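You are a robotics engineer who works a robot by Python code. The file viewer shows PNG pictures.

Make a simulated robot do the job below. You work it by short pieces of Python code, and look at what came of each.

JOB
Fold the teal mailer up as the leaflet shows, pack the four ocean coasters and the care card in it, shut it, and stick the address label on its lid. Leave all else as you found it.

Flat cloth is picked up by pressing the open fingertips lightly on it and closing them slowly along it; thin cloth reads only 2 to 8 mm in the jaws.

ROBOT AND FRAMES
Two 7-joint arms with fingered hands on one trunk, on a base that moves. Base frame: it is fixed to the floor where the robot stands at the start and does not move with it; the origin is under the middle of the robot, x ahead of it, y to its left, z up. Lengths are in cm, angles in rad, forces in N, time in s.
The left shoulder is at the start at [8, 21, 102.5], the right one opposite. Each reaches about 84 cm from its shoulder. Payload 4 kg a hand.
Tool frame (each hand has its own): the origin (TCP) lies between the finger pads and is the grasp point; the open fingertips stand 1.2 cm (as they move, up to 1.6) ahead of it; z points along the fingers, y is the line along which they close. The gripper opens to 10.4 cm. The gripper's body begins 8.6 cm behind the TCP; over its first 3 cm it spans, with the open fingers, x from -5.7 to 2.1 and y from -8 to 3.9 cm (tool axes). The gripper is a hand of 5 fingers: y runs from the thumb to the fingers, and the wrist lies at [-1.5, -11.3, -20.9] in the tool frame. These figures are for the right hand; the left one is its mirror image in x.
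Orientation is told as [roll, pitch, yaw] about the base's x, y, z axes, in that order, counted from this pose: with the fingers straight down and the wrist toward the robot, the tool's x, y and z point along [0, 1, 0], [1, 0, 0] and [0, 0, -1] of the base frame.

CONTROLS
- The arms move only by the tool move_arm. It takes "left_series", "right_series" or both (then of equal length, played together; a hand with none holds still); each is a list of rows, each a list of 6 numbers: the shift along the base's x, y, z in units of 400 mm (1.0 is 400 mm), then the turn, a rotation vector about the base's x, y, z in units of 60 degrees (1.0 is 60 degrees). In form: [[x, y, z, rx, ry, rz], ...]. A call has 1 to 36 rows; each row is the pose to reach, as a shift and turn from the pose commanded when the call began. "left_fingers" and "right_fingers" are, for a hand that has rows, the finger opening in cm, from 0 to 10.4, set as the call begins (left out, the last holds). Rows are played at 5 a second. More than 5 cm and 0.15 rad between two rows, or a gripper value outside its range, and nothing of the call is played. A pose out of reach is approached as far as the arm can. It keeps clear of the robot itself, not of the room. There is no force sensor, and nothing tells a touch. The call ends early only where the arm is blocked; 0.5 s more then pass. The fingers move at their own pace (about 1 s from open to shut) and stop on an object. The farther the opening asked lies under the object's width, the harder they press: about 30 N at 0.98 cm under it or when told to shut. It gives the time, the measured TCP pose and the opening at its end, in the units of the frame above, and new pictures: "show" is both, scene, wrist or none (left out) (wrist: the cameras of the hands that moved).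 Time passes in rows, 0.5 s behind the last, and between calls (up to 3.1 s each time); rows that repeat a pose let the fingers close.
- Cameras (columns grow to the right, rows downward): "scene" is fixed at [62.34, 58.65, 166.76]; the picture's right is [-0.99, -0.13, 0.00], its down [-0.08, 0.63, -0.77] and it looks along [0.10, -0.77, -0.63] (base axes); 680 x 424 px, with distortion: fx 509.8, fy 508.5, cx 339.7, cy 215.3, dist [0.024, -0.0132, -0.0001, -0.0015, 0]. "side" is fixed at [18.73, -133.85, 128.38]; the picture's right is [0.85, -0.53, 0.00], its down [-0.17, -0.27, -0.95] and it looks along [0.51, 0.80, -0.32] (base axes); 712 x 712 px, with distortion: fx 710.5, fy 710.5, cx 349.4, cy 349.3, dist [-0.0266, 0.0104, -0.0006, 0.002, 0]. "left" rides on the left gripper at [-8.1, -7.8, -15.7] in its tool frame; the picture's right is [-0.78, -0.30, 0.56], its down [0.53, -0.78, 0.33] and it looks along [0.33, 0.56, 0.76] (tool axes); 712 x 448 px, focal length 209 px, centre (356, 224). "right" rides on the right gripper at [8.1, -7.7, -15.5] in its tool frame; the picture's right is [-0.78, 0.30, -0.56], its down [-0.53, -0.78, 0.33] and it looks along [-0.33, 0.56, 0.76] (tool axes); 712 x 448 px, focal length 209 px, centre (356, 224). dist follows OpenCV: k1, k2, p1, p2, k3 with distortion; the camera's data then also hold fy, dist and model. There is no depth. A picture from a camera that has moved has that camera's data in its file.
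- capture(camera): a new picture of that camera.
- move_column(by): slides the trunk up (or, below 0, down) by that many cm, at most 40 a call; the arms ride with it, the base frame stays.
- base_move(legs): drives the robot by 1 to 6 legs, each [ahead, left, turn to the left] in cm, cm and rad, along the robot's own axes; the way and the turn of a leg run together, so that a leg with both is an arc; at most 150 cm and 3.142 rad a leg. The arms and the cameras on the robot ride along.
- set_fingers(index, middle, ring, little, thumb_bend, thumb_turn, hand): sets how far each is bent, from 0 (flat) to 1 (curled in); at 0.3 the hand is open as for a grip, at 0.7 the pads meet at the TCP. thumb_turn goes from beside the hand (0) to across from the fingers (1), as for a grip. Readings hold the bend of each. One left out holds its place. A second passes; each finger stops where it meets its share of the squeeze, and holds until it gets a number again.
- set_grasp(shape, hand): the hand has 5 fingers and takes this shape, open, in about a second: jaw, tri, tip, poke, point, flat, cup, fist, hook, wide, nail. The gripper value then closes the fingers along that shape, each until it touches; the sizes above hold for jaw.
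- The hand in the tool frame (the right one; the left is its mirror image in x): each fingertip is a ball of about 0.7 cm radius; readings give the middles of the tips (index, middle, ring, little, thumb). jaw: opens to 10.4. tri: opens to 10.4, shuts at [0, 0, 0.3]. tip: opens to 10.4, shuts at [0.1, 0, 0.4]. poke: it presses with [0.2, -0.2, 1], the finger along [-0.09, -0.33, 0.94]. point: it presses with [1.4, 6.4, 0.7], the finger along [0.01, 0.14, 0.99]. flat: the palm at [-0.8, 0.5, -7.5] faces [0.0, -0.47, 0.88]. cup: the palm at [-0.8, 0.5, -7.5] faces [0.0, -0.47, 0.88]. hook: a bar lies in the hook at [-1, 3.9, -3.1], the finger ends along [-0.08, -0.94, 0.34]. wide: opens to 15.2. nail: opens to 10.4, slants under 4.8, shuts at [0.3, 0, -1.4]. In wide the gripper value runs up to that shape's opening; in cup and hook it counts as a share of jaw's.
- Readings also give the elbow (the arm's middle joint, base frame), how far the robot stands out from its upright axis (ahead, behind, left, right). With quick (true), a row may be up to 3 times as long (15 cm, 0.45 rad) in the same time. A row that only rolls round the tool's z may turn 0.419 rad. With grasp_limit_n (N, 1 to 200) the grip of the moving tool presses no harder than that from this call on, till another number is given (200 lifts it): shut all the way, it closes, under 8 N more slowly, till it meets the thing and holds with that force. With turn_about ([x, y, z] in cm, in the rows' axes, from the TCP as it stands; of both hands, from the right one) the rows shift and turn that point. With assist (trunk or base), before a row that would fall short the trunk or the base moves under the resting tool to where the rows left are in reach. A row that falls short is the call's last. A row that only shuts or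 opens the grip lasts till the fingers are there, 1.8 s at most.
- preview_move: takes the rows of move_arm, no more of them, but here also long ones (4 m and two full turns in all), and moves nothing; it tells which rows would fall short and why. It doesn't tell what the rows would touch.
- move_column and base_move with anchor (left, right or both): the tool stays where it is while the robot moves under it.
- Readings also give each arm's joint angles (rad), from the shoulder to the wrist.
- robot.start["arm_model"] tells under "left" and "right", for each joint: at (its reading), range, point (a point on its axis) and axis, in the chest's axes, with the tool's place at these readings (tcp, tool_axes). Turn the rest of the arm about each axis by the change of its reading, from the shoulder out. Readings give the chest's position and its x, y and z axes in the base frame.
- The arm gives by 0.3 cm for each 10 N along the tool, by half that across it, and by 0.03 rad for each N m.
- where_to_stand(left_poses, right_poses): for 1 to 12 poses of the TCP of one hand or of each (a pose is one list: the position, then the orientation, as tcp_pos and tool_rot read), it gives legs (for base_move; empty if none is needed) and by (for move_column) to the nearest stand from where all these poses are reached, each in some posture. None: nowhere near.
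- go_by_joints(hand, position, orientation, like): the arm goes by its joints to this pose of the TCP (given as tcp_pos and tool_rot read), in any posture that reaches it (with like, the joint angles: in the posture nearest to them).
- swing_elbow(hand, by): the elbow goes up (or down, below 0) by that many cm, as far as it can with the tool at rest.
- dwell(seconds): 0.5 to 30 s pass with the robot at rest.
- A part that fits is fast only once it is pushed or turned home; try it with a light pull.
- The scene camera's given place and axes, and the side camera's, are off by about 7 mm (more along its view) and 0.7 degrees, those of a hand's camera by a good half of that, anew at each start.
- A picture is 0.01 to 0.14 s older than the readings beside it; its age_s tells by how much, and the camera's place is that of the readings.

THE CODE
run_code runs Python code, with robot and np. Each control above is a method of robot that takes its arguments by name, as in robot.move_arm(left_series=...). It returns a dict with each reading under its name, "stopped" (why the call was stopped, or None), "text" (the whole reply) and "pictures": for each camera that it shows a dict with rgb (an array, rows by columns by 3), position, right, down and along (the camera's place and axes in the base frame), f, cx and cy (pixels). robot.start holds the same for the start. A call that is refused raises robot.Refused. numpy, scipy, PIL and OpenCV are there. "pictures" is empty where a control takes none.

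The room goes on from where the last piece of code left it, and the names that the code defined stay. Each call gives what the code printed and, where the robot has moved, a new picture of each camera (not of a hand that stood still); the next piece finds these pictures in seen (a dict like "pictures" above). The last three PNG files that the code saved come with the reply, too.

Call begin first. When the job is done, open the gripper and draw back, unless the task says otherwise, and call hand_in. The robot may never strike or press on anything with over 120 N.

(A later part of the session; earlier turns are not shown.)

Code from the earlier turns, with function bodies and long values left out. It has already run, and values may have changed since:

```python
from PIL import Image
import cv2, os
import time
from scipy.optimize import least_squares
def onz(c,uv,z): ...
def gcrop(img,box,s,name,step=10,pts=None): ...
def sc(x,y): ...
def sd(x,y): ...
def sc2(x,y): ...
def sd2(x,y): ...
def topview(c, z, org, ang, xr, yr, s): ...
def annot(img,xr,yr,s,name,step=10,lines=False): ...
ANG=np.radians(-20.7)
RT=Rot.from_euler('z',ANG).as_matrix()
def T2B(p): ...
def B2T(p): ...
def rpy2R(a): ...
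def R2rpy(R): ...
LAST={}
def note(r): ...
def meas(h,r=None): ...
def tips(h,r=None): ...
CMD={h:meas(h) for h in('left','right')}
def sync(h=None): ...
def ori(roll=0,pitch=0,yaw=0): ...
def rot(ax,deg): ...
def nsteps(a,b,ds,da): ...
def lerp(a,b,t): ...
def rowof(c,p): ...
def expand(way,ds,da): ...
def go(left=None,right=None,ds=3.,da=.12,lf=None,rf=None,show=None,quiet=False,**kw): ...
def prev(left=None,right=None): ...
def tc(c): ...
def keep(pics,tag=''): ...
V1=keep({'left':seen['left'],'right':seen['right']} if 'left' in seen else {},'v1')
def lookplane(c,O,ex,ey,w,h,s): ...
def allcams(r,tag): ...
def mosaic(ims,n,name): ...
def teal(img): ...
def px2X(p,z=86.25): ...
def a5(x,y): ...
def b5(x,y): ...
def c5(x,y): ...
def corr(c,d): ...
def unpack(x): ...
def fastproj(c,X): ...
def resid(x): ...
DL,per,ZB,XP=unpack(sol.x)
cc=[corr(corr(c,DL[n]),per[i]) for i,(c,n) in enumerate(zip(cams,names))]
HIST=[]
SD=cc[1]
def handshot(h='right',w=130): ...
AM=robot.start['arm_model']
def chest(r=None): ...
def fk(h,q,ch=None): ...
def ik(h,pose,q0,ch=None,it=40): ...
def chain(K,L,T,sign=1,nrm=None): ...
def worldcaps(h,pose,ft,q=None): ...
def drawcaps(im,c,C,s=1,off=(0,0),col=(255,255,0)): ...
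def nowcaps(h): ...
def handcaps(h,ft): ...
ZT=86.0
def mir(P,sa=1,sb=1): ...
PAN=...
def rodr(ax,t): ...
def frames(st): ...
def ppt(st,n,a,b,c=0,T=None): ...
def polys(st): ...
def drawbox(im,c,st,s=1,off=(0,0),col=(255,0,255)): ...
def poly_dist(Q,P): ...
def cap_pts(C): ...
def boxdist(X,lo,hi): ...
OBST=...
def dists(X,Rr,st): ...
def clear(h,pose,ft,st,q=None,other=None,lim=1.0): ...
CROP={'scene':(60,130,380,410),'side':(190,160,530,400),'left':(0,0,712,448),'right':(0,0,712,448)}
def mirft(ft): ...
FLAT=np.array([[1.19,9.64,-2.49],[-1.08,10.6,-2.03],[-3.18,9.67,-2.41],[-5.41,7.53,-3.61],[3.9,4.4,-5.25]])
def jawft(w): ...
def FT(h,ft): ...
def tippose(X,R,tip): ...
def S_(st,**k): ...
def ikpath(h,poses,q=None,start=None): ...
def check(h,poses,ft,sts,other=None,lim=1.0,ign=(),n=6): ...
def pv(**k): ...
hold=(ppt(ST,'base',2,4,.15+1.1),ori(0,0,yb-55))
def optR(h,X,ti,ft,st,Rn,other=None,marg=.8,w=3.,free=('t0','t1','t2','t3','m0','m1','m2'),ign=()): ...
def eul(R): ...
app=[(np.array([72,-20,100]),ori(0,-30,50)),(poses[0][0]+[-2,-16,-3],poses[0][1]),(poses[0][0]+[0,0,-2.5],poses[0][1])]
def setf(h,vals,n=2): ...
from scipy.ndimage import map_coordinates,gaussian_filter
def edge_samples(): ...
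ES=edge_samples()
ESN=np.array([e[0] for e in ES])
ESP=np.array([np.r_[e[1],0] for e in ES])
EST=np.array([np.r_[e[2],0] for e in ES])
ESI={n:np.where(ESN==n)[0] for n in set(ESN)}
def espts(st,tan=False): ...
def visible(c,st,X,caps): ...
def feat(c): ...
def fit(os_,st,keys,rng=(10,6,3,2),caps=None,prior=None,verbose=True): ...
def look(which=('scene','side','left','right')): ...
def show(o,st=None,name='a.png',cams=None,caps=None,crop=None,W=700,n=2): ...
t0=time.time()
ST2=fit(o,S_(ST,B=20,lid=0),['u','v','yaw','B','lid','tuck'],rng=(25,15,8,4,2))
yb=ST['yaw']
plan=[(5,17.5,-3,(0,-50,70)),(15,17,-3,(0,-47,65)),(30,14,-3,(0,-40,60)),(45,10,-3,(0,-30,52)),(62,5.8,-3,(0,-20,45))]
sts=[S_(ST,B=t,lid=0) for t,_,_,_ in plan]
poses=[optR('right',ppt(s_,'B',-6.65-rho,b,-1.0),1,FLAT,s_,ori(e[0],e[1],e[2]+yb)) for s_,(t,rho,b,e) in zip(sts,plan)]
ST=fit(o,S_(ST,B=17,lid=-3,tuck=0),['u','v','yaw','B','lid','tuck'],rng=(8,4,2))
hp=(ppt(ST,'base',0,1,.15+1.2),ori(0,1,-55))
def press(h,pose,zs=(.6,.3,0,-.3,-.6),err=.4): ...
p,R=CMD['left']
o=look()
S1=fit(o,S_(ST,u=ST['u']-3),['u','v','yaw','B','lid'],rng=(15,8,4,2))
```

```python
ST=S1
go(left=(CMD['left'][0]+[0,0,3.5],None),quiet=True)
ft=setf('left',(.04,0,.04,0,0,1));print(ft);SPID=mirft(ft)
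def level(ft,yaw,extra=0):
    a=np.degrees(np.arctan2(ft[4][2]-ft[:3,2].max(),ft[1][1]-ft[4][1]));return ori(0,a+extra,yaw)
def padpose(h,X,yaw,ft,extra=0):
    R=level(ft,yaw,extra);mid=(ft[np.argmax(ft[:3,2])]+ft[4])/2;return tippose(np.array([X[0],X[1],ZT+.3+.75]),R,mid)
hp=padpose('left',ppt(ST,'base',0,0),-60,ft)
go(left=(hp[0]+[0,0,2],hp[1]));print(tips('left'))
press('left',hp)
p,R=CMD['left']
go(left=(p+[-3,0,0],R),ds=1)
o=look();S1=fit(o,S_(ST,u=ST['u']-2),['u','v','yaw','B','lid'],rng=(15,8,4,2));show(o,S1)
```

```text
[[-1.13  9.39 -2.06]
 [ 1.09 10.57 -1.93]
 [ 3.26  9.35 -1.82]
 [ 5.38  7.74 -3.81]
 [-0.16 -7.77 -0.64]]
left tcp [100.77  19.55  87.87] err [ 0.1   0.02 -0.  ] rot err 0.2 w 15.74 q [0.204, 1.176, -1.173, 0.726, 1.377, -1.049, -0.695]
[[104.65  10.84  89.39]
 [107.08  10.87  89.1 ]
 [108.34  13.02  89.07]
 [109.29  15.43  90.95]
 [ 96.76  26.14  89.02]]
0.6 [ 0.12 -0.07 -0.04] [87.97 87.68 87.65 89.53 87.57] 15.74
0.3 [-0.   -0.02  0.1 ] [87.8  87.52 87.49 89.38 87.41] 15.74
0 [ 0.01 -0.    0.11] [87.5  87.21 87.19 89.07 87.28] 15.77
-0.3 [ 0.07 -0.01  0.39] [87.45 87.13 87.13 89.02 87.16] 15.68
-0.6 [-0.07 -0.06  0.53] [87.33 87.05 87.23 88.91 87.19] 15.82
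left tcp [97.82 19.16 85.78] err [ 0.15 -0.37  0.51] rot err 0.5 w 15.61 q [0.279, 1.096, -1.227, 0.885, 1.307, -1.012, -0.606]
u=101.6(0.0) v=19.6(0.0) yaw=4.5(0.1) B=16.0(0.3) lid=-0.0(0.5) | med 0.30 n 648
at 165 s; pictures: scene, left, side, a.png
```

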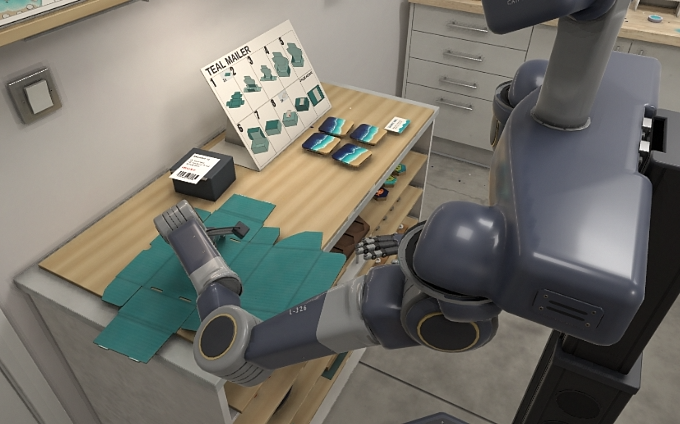

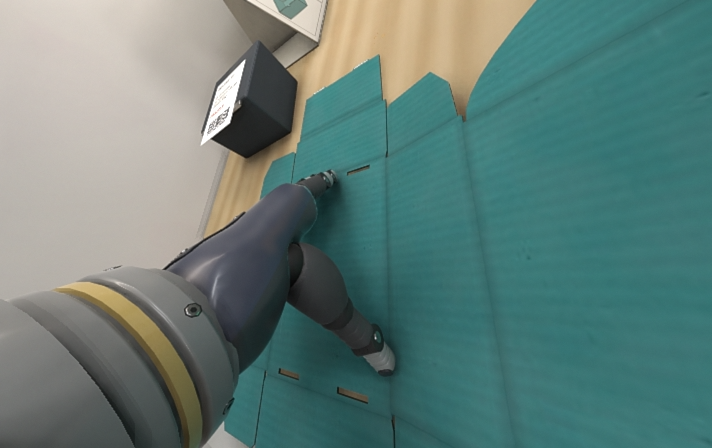

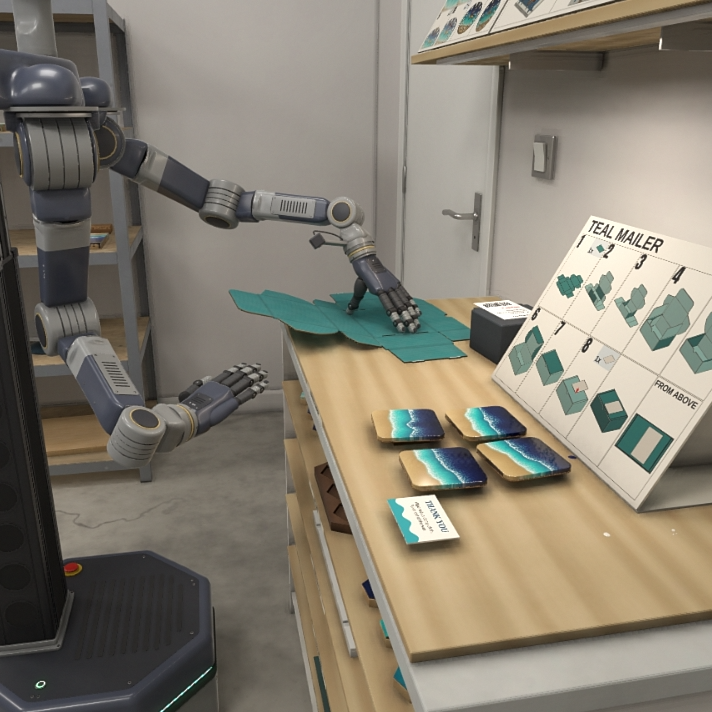

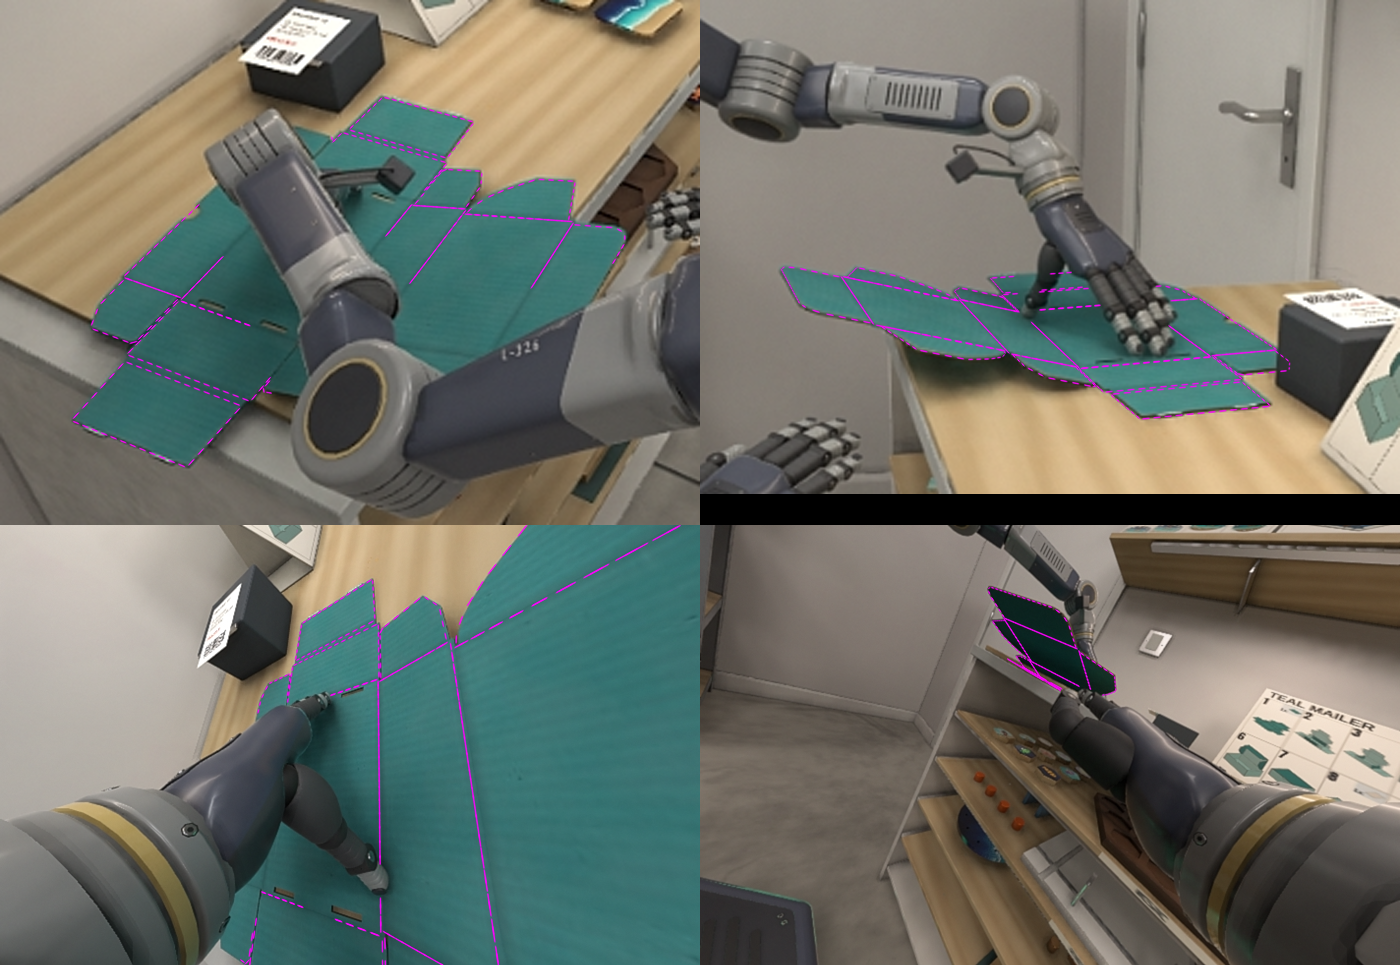

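```python
ST=S1
go(left=(CMD['left'][0]+[0,0,4],None),quiet=True)
c=cc[7];gcrop(o['side']['rgb'],(0,530,330,712),4,'a.png',20)
print([ (z,onz(SD,np.array([213.,625]),z),onz(SD,np.array([213.,668]),z)) for z in(15,20,25,30)])
cR=V1['right'] if V1 else None
cr=corr(cR,DL['right']);cl=corr(V1['left'],DL['left'])
gcrop(cr['rgb'],(0,250,300,448),4,'b.png',20);gcrop(cl['rgb'],(500,280,712,448),4,'c.png',20)
print(B2T(np.r_[LAST['robot x, y, heading'][:2],0]),LAST['stands out'])
```

```text
[(15, array([60.99, 19.86, 15.  ]), array([60.64,  6.22, 15.  ])), (20, array([61.15, 13.77, 20.  ]), array([60.82,  0.73, 20.  ])), (25, array([61.32,  7.68, 25.  ]), array([60.99, -4.76, 25.  ])), (30, array([61.48,  1.59, 30.  ]), array([ 61.17, -10.25,  30.  ]))]
[36.17 14.95  0.  ] [71.1, 27.0, 38.8, 43.5]
at 166 s; pictures: scene, left, side, a.png, b.png, c.png
```

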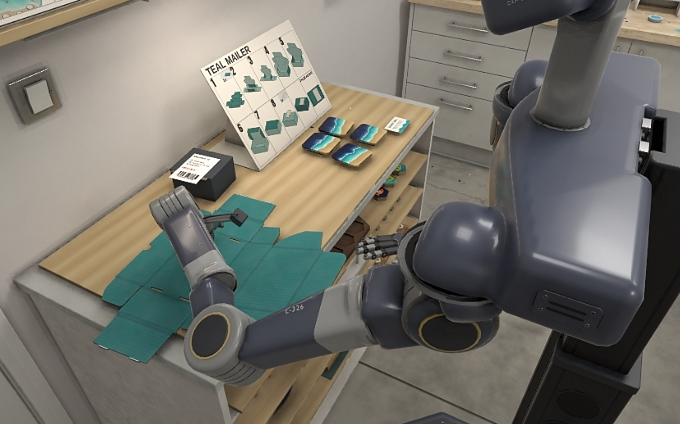

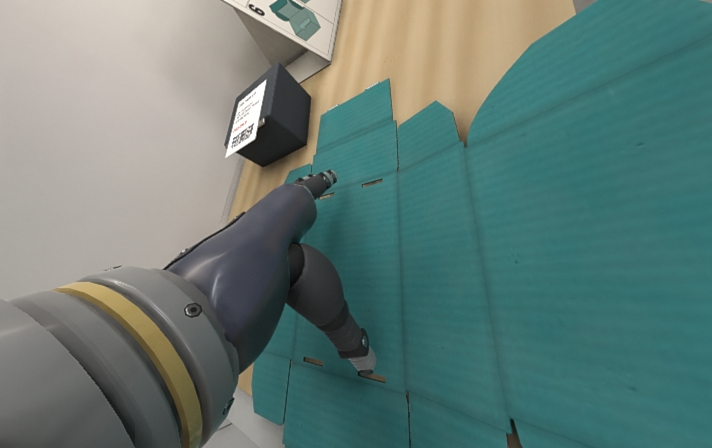

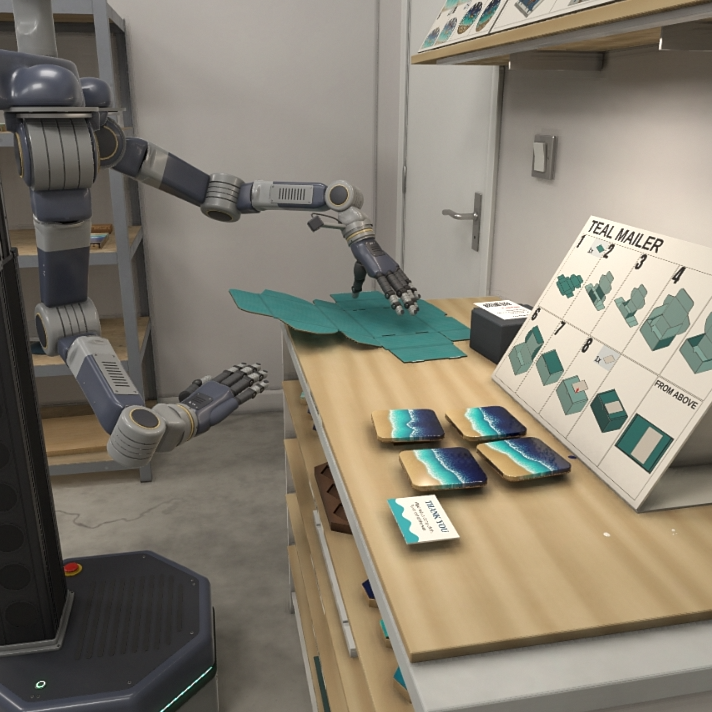

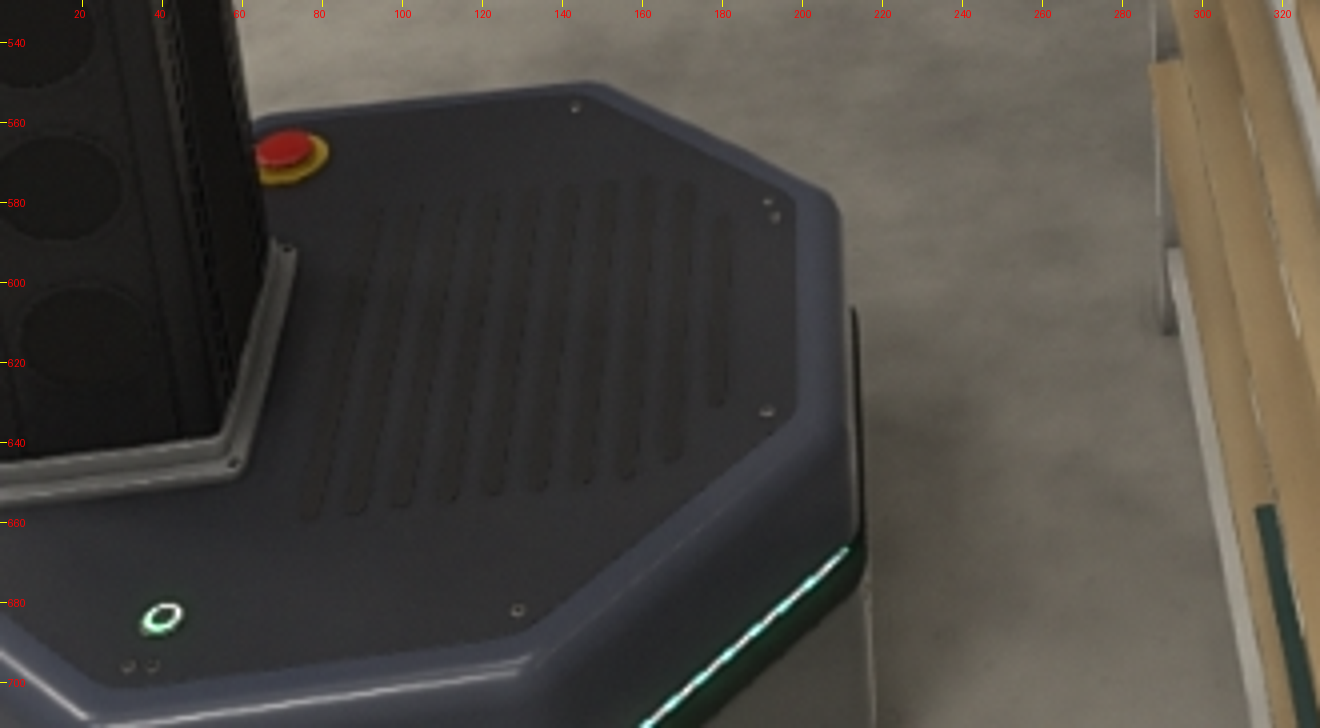

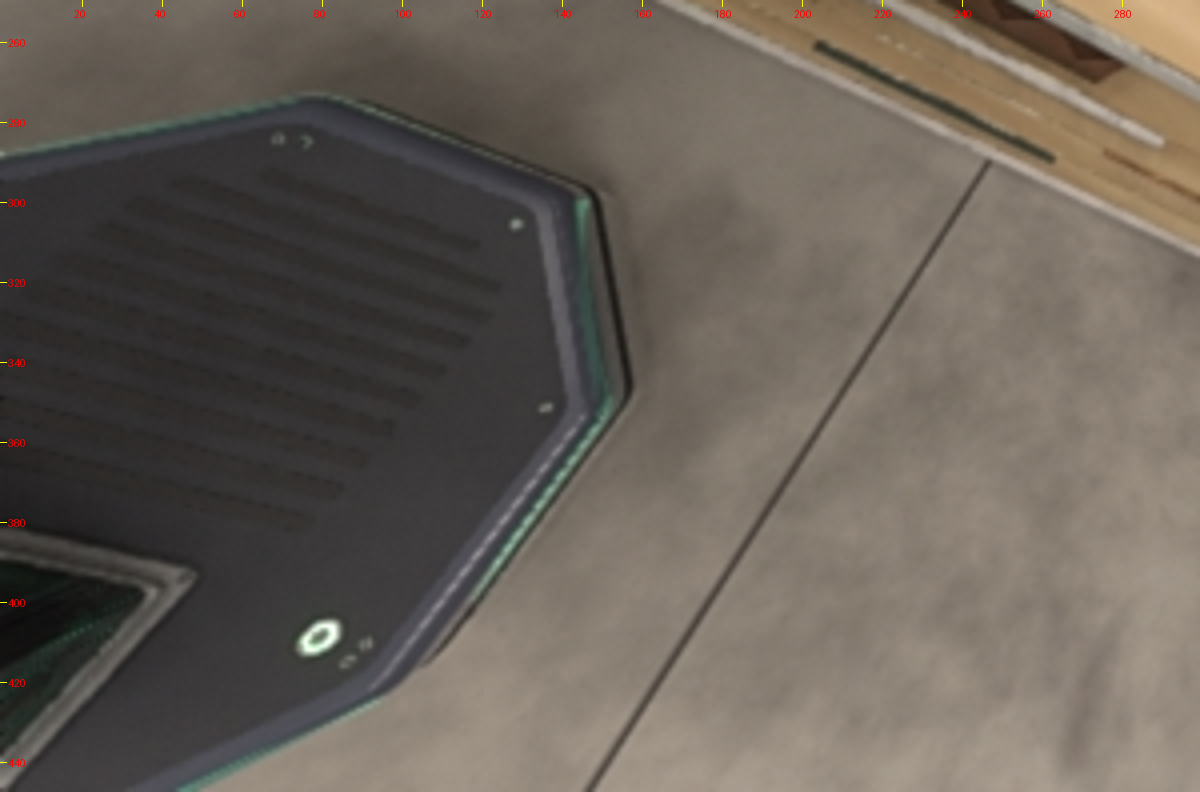

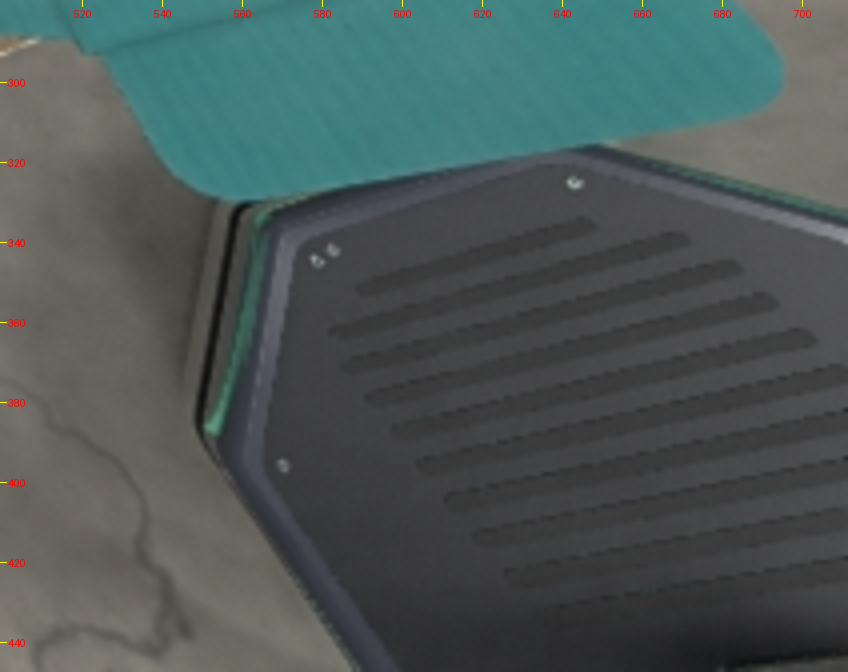

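```python
go(right=(np.array([70,-14,84]),ori(0,-42,60)),left=(CMD['left'][0]+[0,3,2],None))
def rebias():
    for h in('left','right'):
        e=meas(h)[0]-CMD[h][0];print(h,'diff',e)
r=note(robot.base_move(legs=[[7,3,0]],anchor='both'));print(r['stopped'],B2T(np.r_[r['robot x, y, heading'][:2],0]));rebias()
r=note(robot.move_column(by=-3,anchor='both'));rebias();sync()
yb=ST['yaw'];ftL=np.array(LAST['left_fingertips'])
for a,b,yw in[(4,10,-88),(4.5,10.5,-92)]:
    hp=padpose('left',ppt(ST,'base',a,b),yb+yw,ftL)
    check('left',[hp]*3,ftL,[S_(ST,B=t,lid=5) for t in(85,95,107)],lim=2,ign=('base','table','ledge','F','Sp','Pp','Ip'));pv(left=[hp])
plan=[(16,(0,-45,60)),(30,(0,-40,55)),(45,(0,-33,50)),(60,(0,-27,45)),(75,(0,-20,40)),(90,(0,-15,35)),(105,(0,-10,30))]
sts=[S_(ST,B=t,lid=0) for t,_ in plan]
poses=[optR('right',ppt(s_,'B',-6.65-12,0,-1.0),1,FLAT,s_,ori(e[0],e[1],e[2]+yb)) for s_,(t,e) in zip(sts,plan)]
print([eul(p[1]) for p in poses])
app=[(poses[0][0]+[-7,-5,-3],poses[0][1]),(poses[0][0]+[-2,0,-1.],poses[0][1])]
check('right',app+poses,FLAT,[ST]*2+sts,n=4);pv(right=app+poses)
```

```text
left tcp [97.6  22.53 91.2 ] err [-0.08  0.   -0.07] rot err 0.3 w 15.27 q [0.389, 1.168, -1.208, 1.009, 1.342, -1.134, -0.578]
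right tcp [ 70.03 -14.09  83.98] err [ 0.03 -0.09 -0.02] rot err 0.2 w 5.1 q [1.496, 0.171, -0.517, 1.335, 1.403, -2.012, -1.759]
None [37.94 16.    0.  ]
left diff [0.1  0.07 0.01]
right diff [ 0.03  0.04 -0.03]
left diff [0.11 0.06 0.03]
right diff [ 0.12 -0.07 -0.03]
0 [102.22  30.7   85.77] ik 0.0 0.0 j4 0.39 cam/dp:-0.0
1 [102.22  30.7   85.77] ik 0.0 0.0 j4 0.39 cam/dp:1.0
2 [102.22  30.7   85.77] ik 0.0 0.0 j4 0.39 wrist/dp:-0.3 flange/dp:0.3
every row is in reach
0 [102.74  31.42  85.77] ik 0.0 0.0 j4 0.21 cam/dp:1.5
1 [102.74  31.42  85.77] ik 0.0 0.0 j4 0.21 cam/dp:1.4
2 [102.74  31.42  85.77] ik 0.0 0.0 j4 0.21 wrist/dp:0.9 flange/dp:1.4
every row is in reach
[array([  3., -37.,  48.]), array([  9., -42.,  51.]), array([ 11., -35.,  40.]), array([  8., -29.,  33.]), array([  3., -21.,  31.]), array([ -0., -15.,  31.]), array([ -1., -10.,  31.])]
0 [70.47  8.44 77.6 ] ik 0.0 0.0 j6 0.13 
1 [75.47 13.44 79.6 ] ik 0.0 0.0 j1 0.11 t3/table:0.1 m3/table:0.3 p3/table:0.3 t2/table:0.5
2 [77.47 13.44 80.6 ] ik 0.0 0.0 j1 0.08 t1/lid:0.1 m1/lid:0.2 t2/lid:0.2 m2/lid:0.4
3 [78.85 13.95 82.83] ik 0.0 0.0 j1 0.02 t2/lid:0.1 t1/lid:0.1 m1/lid:0.5 m2/lid:0.6
4 [79.05 14.59 86.35] ik 0.0 0.0 j1 0.04 t2/lid:0.1 t1/lid:0.1 m1/lid:0.7 m2/lid:0.7
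5 [80.4  15.06 89.3 ] ik 0.0 0.0 j2 0.00 t2/lid:0.1 t1/lid:0.1 m1/lid:0.9 m2/lid:0.9
6 [82.45 15.1  91.8 ] ik 0.0 0.0 j2 0.00 t2/lid:0.1 t1/lid:0.1
7 [85.13 15.   93.37] ik 0.0 0.0 j2 0.00 t2/lid:0.1 t1/lid:0.1
8 [87.96 14.91 94.16] ik 0.0 0.0 j2 0.00 t1/lid:0.1 t2/lid:0.2
right hand would fall short: row 1, 2 (row 1: joint 1, 6 at its end (1 is at the shoulder); short by 22.8 cm and 0.192 rad; another posture of the arm reaches the last pose; with assist the robot looks for a place from which the rows are in reach)
at 171 s; pictures: scene, right, left, side
```

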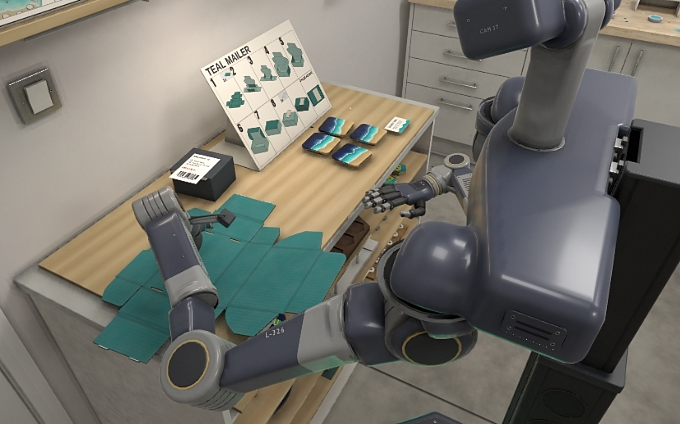

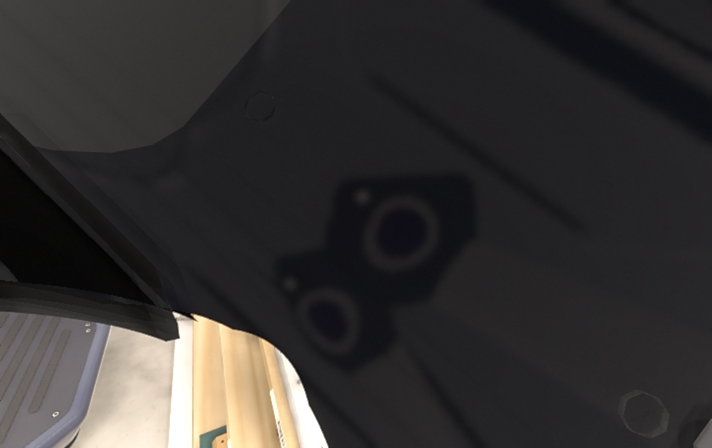

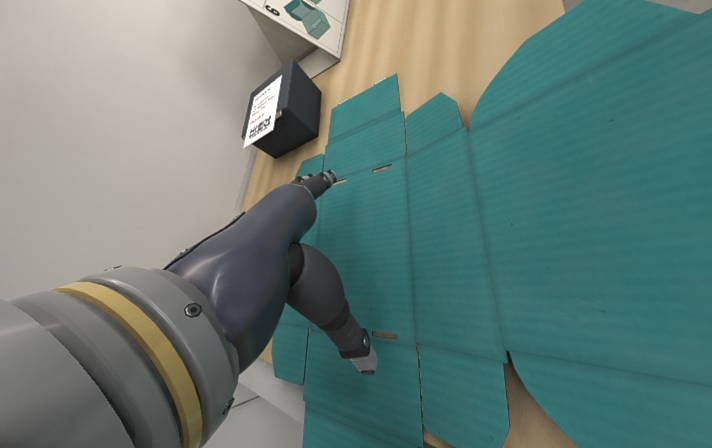

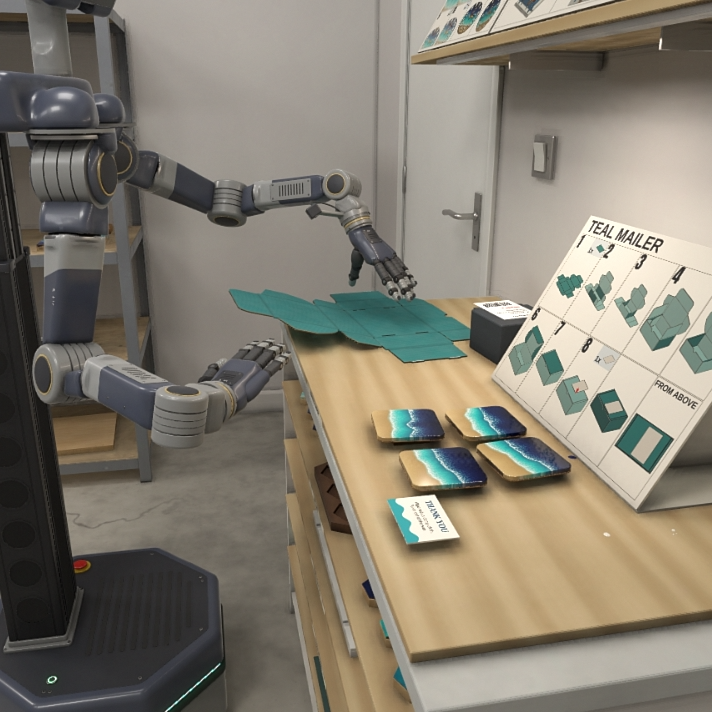

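```python
AMX={h:(np.array(AM[h]['axis'])/np.linalg.norm(AM[h]['axis'],axis=1)[:,None],np.array(AM[h]['point']),np.array(AM[h]['at']),np.array(AM[h]['tcp']),np.array(AM[h]['tool_axes']).T,np.array(AM[h]['range'])) for h in AM}
def fk(h,q,ch=None):
    A,Pp,at,tcp,ta,_=AMX[h];R=np.eye(3);t=np.zeros(3);pts=np.zeros((7,3));axs=np.zeros((7,3))
    for i in range(7):
        p=Pp[i];pts[i]=R@p+t;axs[i]=R@A[i];Ri=rodr(A[i],q[i]-at[i]);t=t+R@(p-Ri@p);R=R@Ri
    cp,cR=ch or chest()
    return cp+cR@(R@tcp+t),cR@R@ta,cp+pts@cR.T,axs@cR.T
def chs(s): return (np.array([s[0],s[1],s[3]]),rodr((0,0,1),s[2]))
def standnow():
    p,R=chest();return np.array([p[0],p[1],np.arctan2(R[1,0],R[0,0]),p[2]])
QN=np.array([.8,1.15,-1.1,1.3,1.1,-1.2,0.])
def armres(h,q,pose,ch):
    p,R,pts,_=fk(h,q,ch);rg=AMX[h][5];M=pose[1]@R.T
    er=np.array([M[2,1]-M[1,2],M[0,2]-M[2,0],M[1,0]-M[0,1]])/2
    mg=np.minimum(q-rg[:,0],rg[:,1]-q);loc=(pts-ch[0])@ch[1];sg=1 if h=='left' else -1
    return np.r_[(pose[0]-p)*3,er*60,(3-np.trace(M))*20,np.maximum(np.array([.35,.35,.4,.6,.4,.35,.4])-mg,0)*12,(q-QN)*np.array([.6,.6,.4,.8,.2,.5,.15]),
        max(0,24-sg*loc[3,1]-max(0,loc[3,0]-15))*.5,max(0,26-np.hypot(loc[5,0]+5,loc[5,1]*.8))*.5,
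        np.maximum(9-boxdist(pts[[3,4]],*OBST['table']),0)*.7]
def bestq(h,pose,ch=None,q0=None):
    ch=ch or chest();best=None
    for q in ([q0] if q0 is not None else [QN,QN+[0,-.8,.3,0,0,0,-1.5]]):
        so=least_squares(lambda q:armres(h,q,pose,ch),q,max_nfev=60)
        if best is None or so.cost<best.cost:best=so
    return best.x,best.cost
def stand_opt(left=(),right=(),s0=None,wst=(.03,.03,1.5,.03),umax=48):
    s0=standnow() if s0 is None else np.array(s0,float);it=[('left',p) for p in left]+[('right',p) for p in right]
    q0=[bestq(h,p,chs(s0))[0] for h,p in it];n=len(it)
    def f(x):
        ch=chs(x[:4]);return np.concatenate([armres(h,x[4+7*i:11+7*i],p,ch) for i,(h,p) in enumerate(it)]+[(x[:4]-s0)*wst,[max(0,x[0]-umax)*3,max(0,x[3]-144)*3]])
    x0=np.r_[s0,np.ravel(q0)];m=(len(f(x0))-6)//n;sp=np.zeros((m*n+6,len(x0)),int);sp[:,:4]=1
    for i in range(n):sp[m*i:m*i+m,4+7*i:11+7*i]=1
    from scipy.optimize._numdiff import approx_derivative,group_columns
    gr=group_columns(sp)
    so=least_squares(f,x0,jac=lambda x:approx_derivative(f,x,sparsity=(sp,gr),method='2-point').toarray(),x_scale=np.r_[30,30,1,30,np.ones(7*n)],max_nfev=80)
    s=so.x[:4];print('stand',s[0].round(1),s[1].round(1),np.degrees(s[2]).round(1),s[3].round(1),'cost %.1f'%so.cost)
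    for i,(h,p) in enumerate(it): print(' ',h,so.x[4+7*i:11+7*i],'%.1f'%(.5*(so.fun[m*i:m*i+m]**2).sum()))
    return s,so.x[4:].reshape(-1,7)
t0=time.time();sg_,qs=stand_opt([hp],[app[0],poses[0],poses[3],poses[6]]);print(time.time()-t0,standnow())
```

```text
stand 40.9 12.5 -17.0 122.6 cost 2.1
  left [ 0.94  1.07 -1.17  0.87  1.52 -1.43 -1.44] 0.1
  right [-0.21 -0.39 -0.07  1.62  1.45 -0.85 -1.73] 0.8
  right [-0.35 -0.15 -0.16  1.56  1.28 -0.67 -1.42] 0.7
  right [ 0.61  0.69 -1.88  1.83 -0.   -0.54  0.86] 0.3
  right [ 0.09  1.05 -1.43  1.61  0.54 -1.06  0.7 ] 0.1
2.572941780090332 [ 38.36  16.04   0.   119.52]
at 171 s; pictures: none, as the robot has not moved
```

```python
def stand(s,tol=1.0):
    if abs(s[3]-standnow()[3])>1 and s[3]>standnow()[3]: note(robot.move_column(by=float(s[3]-standnow()[3])))
    x,y,hd=LAST['robot x, y, heading'];p=B2T([x,y,0]);hd=hd-ANG
    d=rodr((0,0,1),-hd)@np.array([s[0]-.25-p[0],s[1]-p[1],0]);dh=(s[2]-hd+np.pi)%(2*np.pi)-np.pi;legs=[]
    if np.linalg.norm(d)>tol: legs.append([float(d[0]),float(d[1]),0.])
    if abs(dh)>.02: legs.append([0.,0.,float(dh)])
    if legs:
        r=note(robot.base_move(legs=legs))
        if r['stopped']:print('BASE',r['stopped'])
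    if abs(s[3]-standnow()[3])>1: note(robot.move_column(by=float(s[3]-standnow()[3])))
    note(robot.dwell(seconds=.5));sync();s_=standnow();print('stand now',s_[:2],np.degrees(s_[2]).round(1),s_[3].round(1))
def jgo(h,pose,like=None):
    a=dict(hand=h,position=list(map(float,T2B(pose[0]))),orientation=list(map(float,R2rpy(RT@pose[1]))))
    if like is not None:a['like']=list(map(float,like))
    r=note(robot.go_by_joints(**a));CMD[h]=(np.array(pose[0],float),pose[1])
    print(h,r['stopped'],meas(h)[0]-CMD[h][0],r[h+'_joint angles'])
    if r['stopped']: sync(h)
go(left=(CMD['left'][0]+[-5,12,12],None),quiet=True)
jgo('right',(np.array([76,-20,105]),ori(0,-15,20)),[.9,1.1,-1.2,1.8,.8,-1.2,.3])
stand([41,12.5,np.radians(-17),122.6])
print(CMD)
pv(right=[(np.array([68,-8,92]),ori(0,-30,35))]+app+poses)
```

```text
right None [ 0.16 -0.07 -0.04] [1.574, 0.782, -0.705, 2.086, 1.353, -1.686, -0.318]
stand now [41.   12.46] -16.9 122.4
{'left': (array([ 98.4 ,  14.29, 106.5 ]), array([[ 0.97,  0.23, -0.01],
       [ 0.23, -0.97,  0.07],
       [ 0.  , -0.07, -1.  ]])), 'right': (array([ 66.64, -32.96, 108.14]), array([[-0.05,  0.96,  0.26],
       [ 1.  ,  0.05,  0.01],
       [-0.  ,  0.26, -0.97]]))}
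every row is in reach
at 180 s; pictures: scene, right, left, side
```

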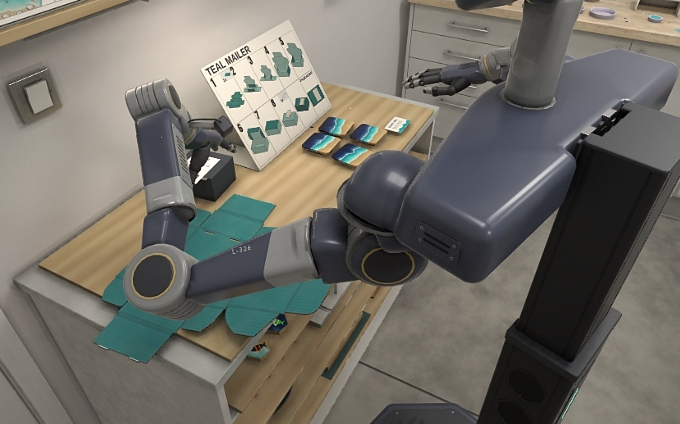

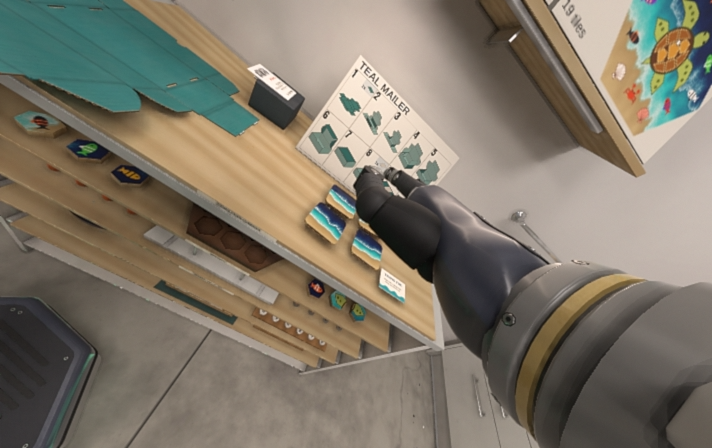

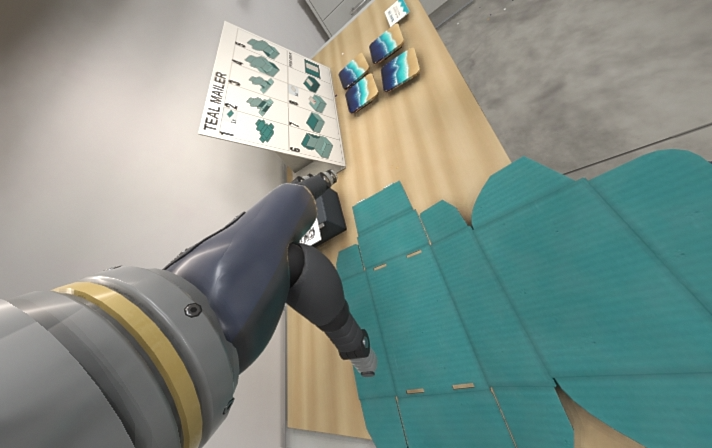

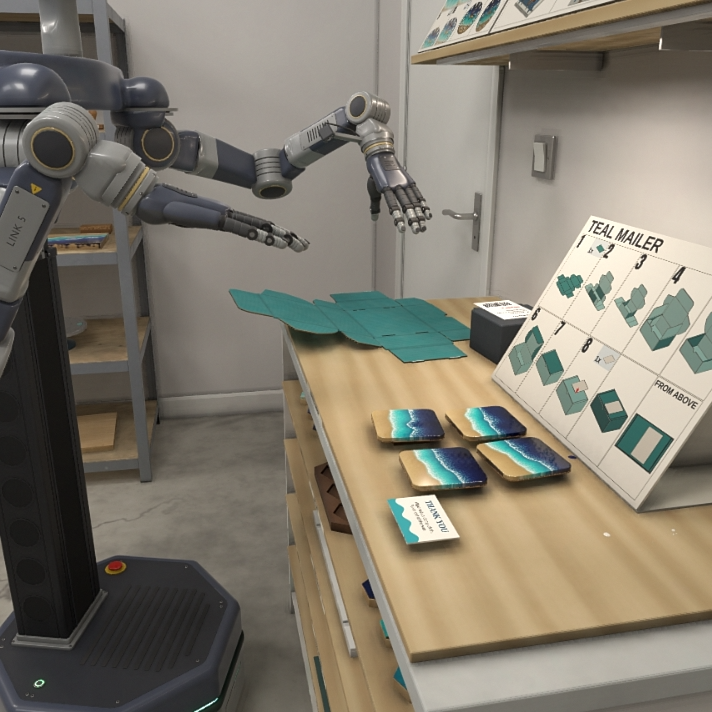

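```python
o=look();ST=fit(o,ST,['u','v','yaw','B','lid'],rng=(6,3,2));yb=ST['yaw']
ftL=setf('left',(.3,.3,.3,.3,.3,1));print(ftL)
hp=padpose('left',ppt(ST,'base',5.2,9.3),yb-92,ftL)
print(hp[0]+ftL@hp[1].T)
check('left',[hp]*3,ftL,[S_(ST,B=t,lid=5) for t in(85,95,103)],lim=2,ign=('base','table','ledge','F','Sp','Pp','Ip'));pv(left=[hp])
sts=[S_(ST,B=t,lid=0) for t,_ in plan]
poses=[optR('right',ppt(s_,'B',-6.65-12,3.5,-1.0),1,FLAT,s_,ori(e[0],e[1],e[2]+yb-10)) for s_,(t,e) in zip(sts,plan)]
app=[(np.array([66,-8,88]),ori(0,-35,35)),(poses[0][0]+[-9,-10,-2.5],poses[0][1]),(poses[0][0]+[-3,0,-1.],poses[0][1])]
pp=[lerp(app[0],app[1],t) for t in(.3,.6)]
check('right',app[:1]+pp+app[1:]+poses,FLAT,[ST]*5+sts,n=3);pv(right=app+poses)
```

```text
u=101.6(0.0) v=19.7(0.0) yaw=4.9(0.1) B=16.6(0.4) lid=-0.5(0.6) | med 0.34 n 778
[[-0.63  5.86  0.31]
 [ 1.13  5.98  0.33]
 [ 2.85  5.99  0.03]
 [ 4.28  5.65 -1.93]
 [-0.05 -5.83  0.08]]
[[105.08  23.54  87.07]
 [106.85  23.51  87.05]
 [108.56  23.59  87.35]
 [109.97  24.05  89.3 ]
 [105.06  35.24  87.05]]
0 [105.41  29.43  87.25] ik 0.0 0.0 j6 0.56 t4/eFp:1.5
1 [105.41  29.43  87.25] ik 0.0 0.0 j6 0.56 cam/dp:0.6 t4/eFp:1.5
2 [105.41  29.43  87.25] ik 0.0 0.0 j6 0.56 cam/dp:0.6 t4/eFp:1.5
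every row is in reach
0 [66 -8 88] ik 0.0 0.0 j6 0.00 
1 [66.73 -3.55 84.97] ik 0.0 0.0 j6 0.01 
2 [67.47  0.89 81.93] ik 0.0 0.0 j6 0.04 
3 [68.44  6.82 77.89] ik 0.0 0.0 j6 0.15 
4 [74.44 16.82 79.39] ik 0.0 0.0 j2 0.03 t3/table:0.1 m3/table:0.3 t2/table:0.5
5 [77.44 16.82 80.39] ik 0.0 0.0 j2 0.02 t1/lid:0.1 m1/lid:0.2 t2/lid:0.2
6 [78.22 17.69 82.86] ik 0.0 0.0 j2 0.00 t1/lid:0.1 t2/lid:0.2 m1/lid:0.5
7 [78.61 18.19 86.36] ik 0.0 0.0 j2 0.00 t2/lid:0.1 t1/lid:0.1 m1/lid:0.7
8 [80.03 18.52 89.33] ik 0.0 0.0 j2 0.00 t2/lid:0.1 t1/lid:0.1 m1/lid:0.9
9 [82.05 18.58 91.88] ik 0.0 0.0 j2 0.00 t1/lid:0.1 t2/lid:0.1
10 [84.67 18.63 93.44] ik 0.0 0.0 j2 0.00 t1/lid:0.1 t2/lid:0.2
11 [87.18 19.48 94.16] ik 0.0 0.0 j2 0.00 t1/lid:0.1 t2/lid:0.4
right hand would fall short: row 7, 8, 9, 10 (row 7: the arm would meet the robot's body; short by 3.1 cm and 0.14 rad; another posture of the arm reaches the last pose; with assist the robot looks for a place from which the rows are in reach)
at 182 s; pictures: scene, left, side
```

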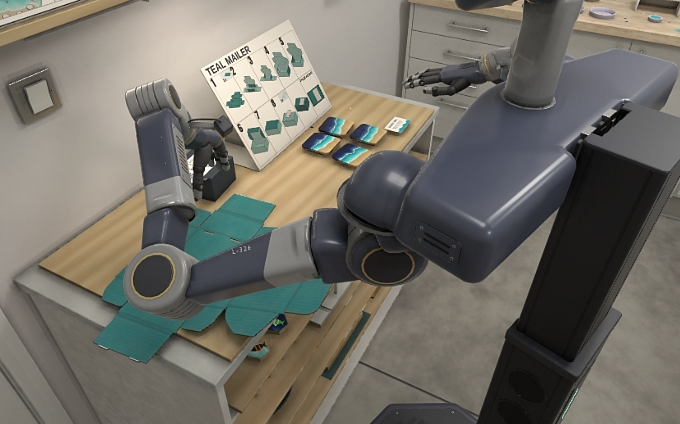

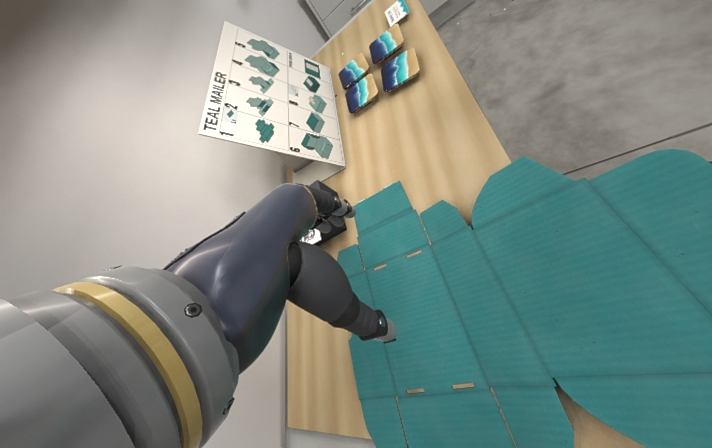

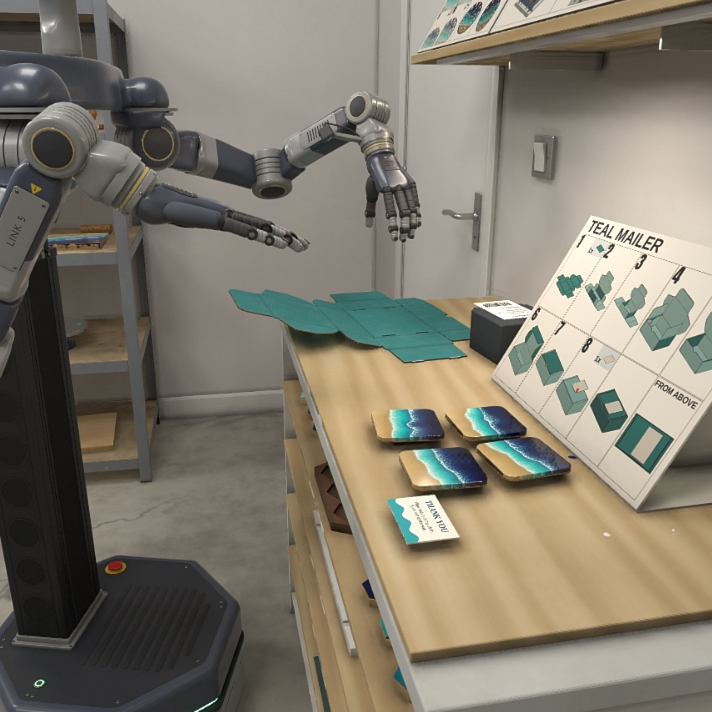

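```python
pa=(np.array([66,-4,98]),ori(0,-30,40))
qa,cst=bestq('right',pa,q0=np.array([.6,.9,-1.7,1.8,0,-.6,.9]));print(qa,cst)
jgo('right',pa,qa)
print(B2T(LAST['right_elbow']))
app=[(np.array([65,-3,86]),ori(0,-35,40)),(poses[0][0]+[-9,-10,-2.5],poses[0][1]),(poses[0][0]+[-3,0,-1.],poses[0][1])]
check('right',app+poses,FLAT,[ST]*3+sts,n=3);pv(right=app+poses)
```

```text
[ 1.59  1.49 -2.35  2.41  0.65  0.02  0.25] 18.73282450516403
right None [ 0.06  0.   -0.12] [1.639, 1.456, -2.36, 2.438, 0.71, -0.024, 0.141]
[ 30.44 -37.46 120.23]
0 [65 -3 86] ik 4.4 5.4 j1 0.00 
1 [68.44  6.82 77.89] ik 3.3 3.5 j3 0.00 
2 [74.44 16.82 79.39] ik 0.0 0.0 j3 0.26 t3/table:0.1 m3/table:0.3 t2/table:0.5
3 [77.44 16.82 80.39] ik 0.0 0.0 j3 0.46 t1/lid:0.1 m1/lid:0.2 t2/lid:0.2
4 [78.22 17.69 82.86] ik 0.0 0.0 j3 0.48 t1/lid:0.1 t2/lid:0.2 m1/lid:0.5
5 [78.61 18.19 86.36] ik 0.0 0.0 j3 0.52 t2/lid:0.1 t1/lid:0.1 m1/lid:0.7
6 [80.03 18.52 89.33] ik 0.0 0.0 j4 0.75 t2/lid:0.1 t1/lid:0.1 m1/lid:0.9
7 [82.05 18.58 91.88] ik 0.0 0.0 j1 0.61 t1/lid:0.1 t2/lid:0.1
8 [84.67 18.63 93.44] ik 0.0 0.0 j1 0.41 t1/lid:0.1 t2/lid:0.2
9 [87.18 19.48 94.16] ik 0.0 0.0 j1 0.31 t1/lid:0.1 t2/lid:0.4
right hand would fall short: row 1, 2, 3 (row 1: joint 1, 3 at its end (1 is at the shoulder); short by 5.1 cm and 0.052 rad; another posture of the arm reaches the last pose; with assist the robot looks for a place from which the rows are in reach)
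at 185 s; pictures: scene, right, side
```

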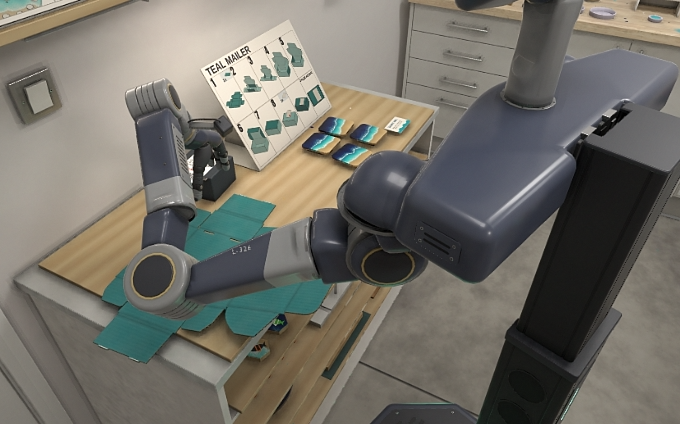

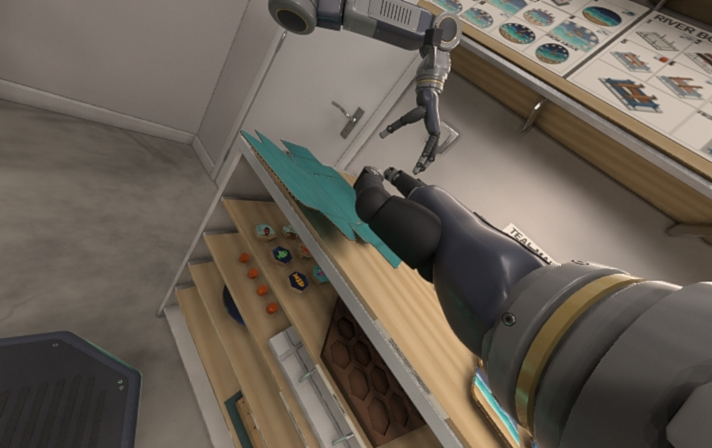

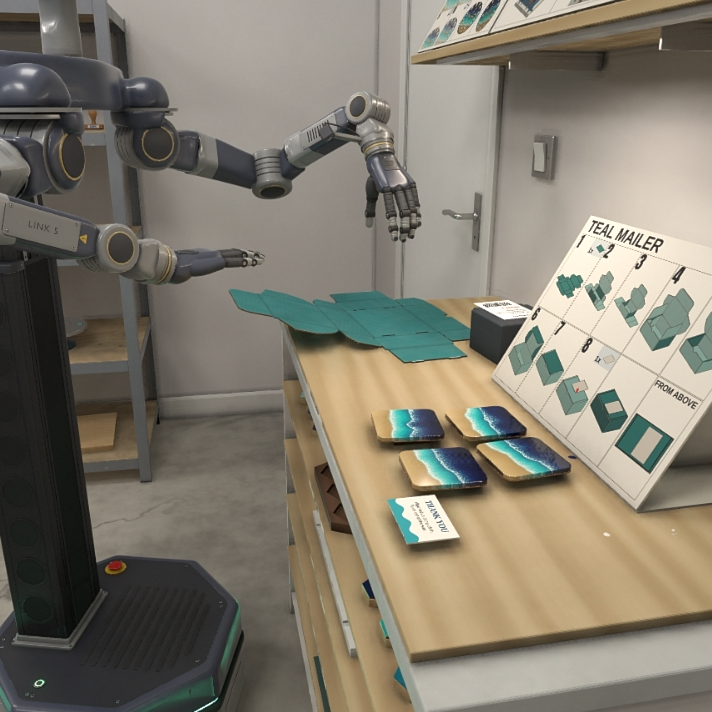

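```python
for dv,du in[(-22,-3),(-18,-4),(-15,-5)]:
    app=[(poses[0][0]+[du,dv,8],poses[0][1]),(poses[0][0]+[du,dv,-.3],poses[0][1]),(poses[0][0]+[-3,0,-.3],poses[0][1])]
    pv(right=app+poses)
app=[(poses[0][0]+[-3,-22,8],poses[0][1]),(poses[0][0]+[-3,-22,-.3],poses[0][1]),(poses[0][0]+[-3,0,-.3],poses[0][1])]
check('right',app[:2]+[lerp(app[1],app[2],t) for t in(.3,.6,1)],FLAT,ST,n=4,lim=2)
```

```text
every row is in reach
every row is in reach
every row is in reach
0 [74.44 -5.18 88.39] ik 0.0 0.0 j3 0.12 
1 [74.44 -5.18 80.09] ik 0.0 0.0 j3 0.05 t3/table:0.8 m3/table:1.0 t2/table:1.2 m2/table:1.2
2 [74.44  1.42 80.09] ik 0.0 0.0 j3 0.10 t3/table:0.8 m3/table:1.0 t2/table:1.2 m2/table:1.2
3 [74.44  8.02 80.09] ik 0.0 0.0 j3 0.17 t3/table:0.8 m3/table:1.0 t2/table:1.2 m2/table:1.2
4 [74.44 16.82 80.09] ik 0.0 0.0 j3 0.26 t3/table:0.8 m3/table:1.0 t2/table:1.2 m2/table:1.2
at 185 s; pictures: scene, side
```

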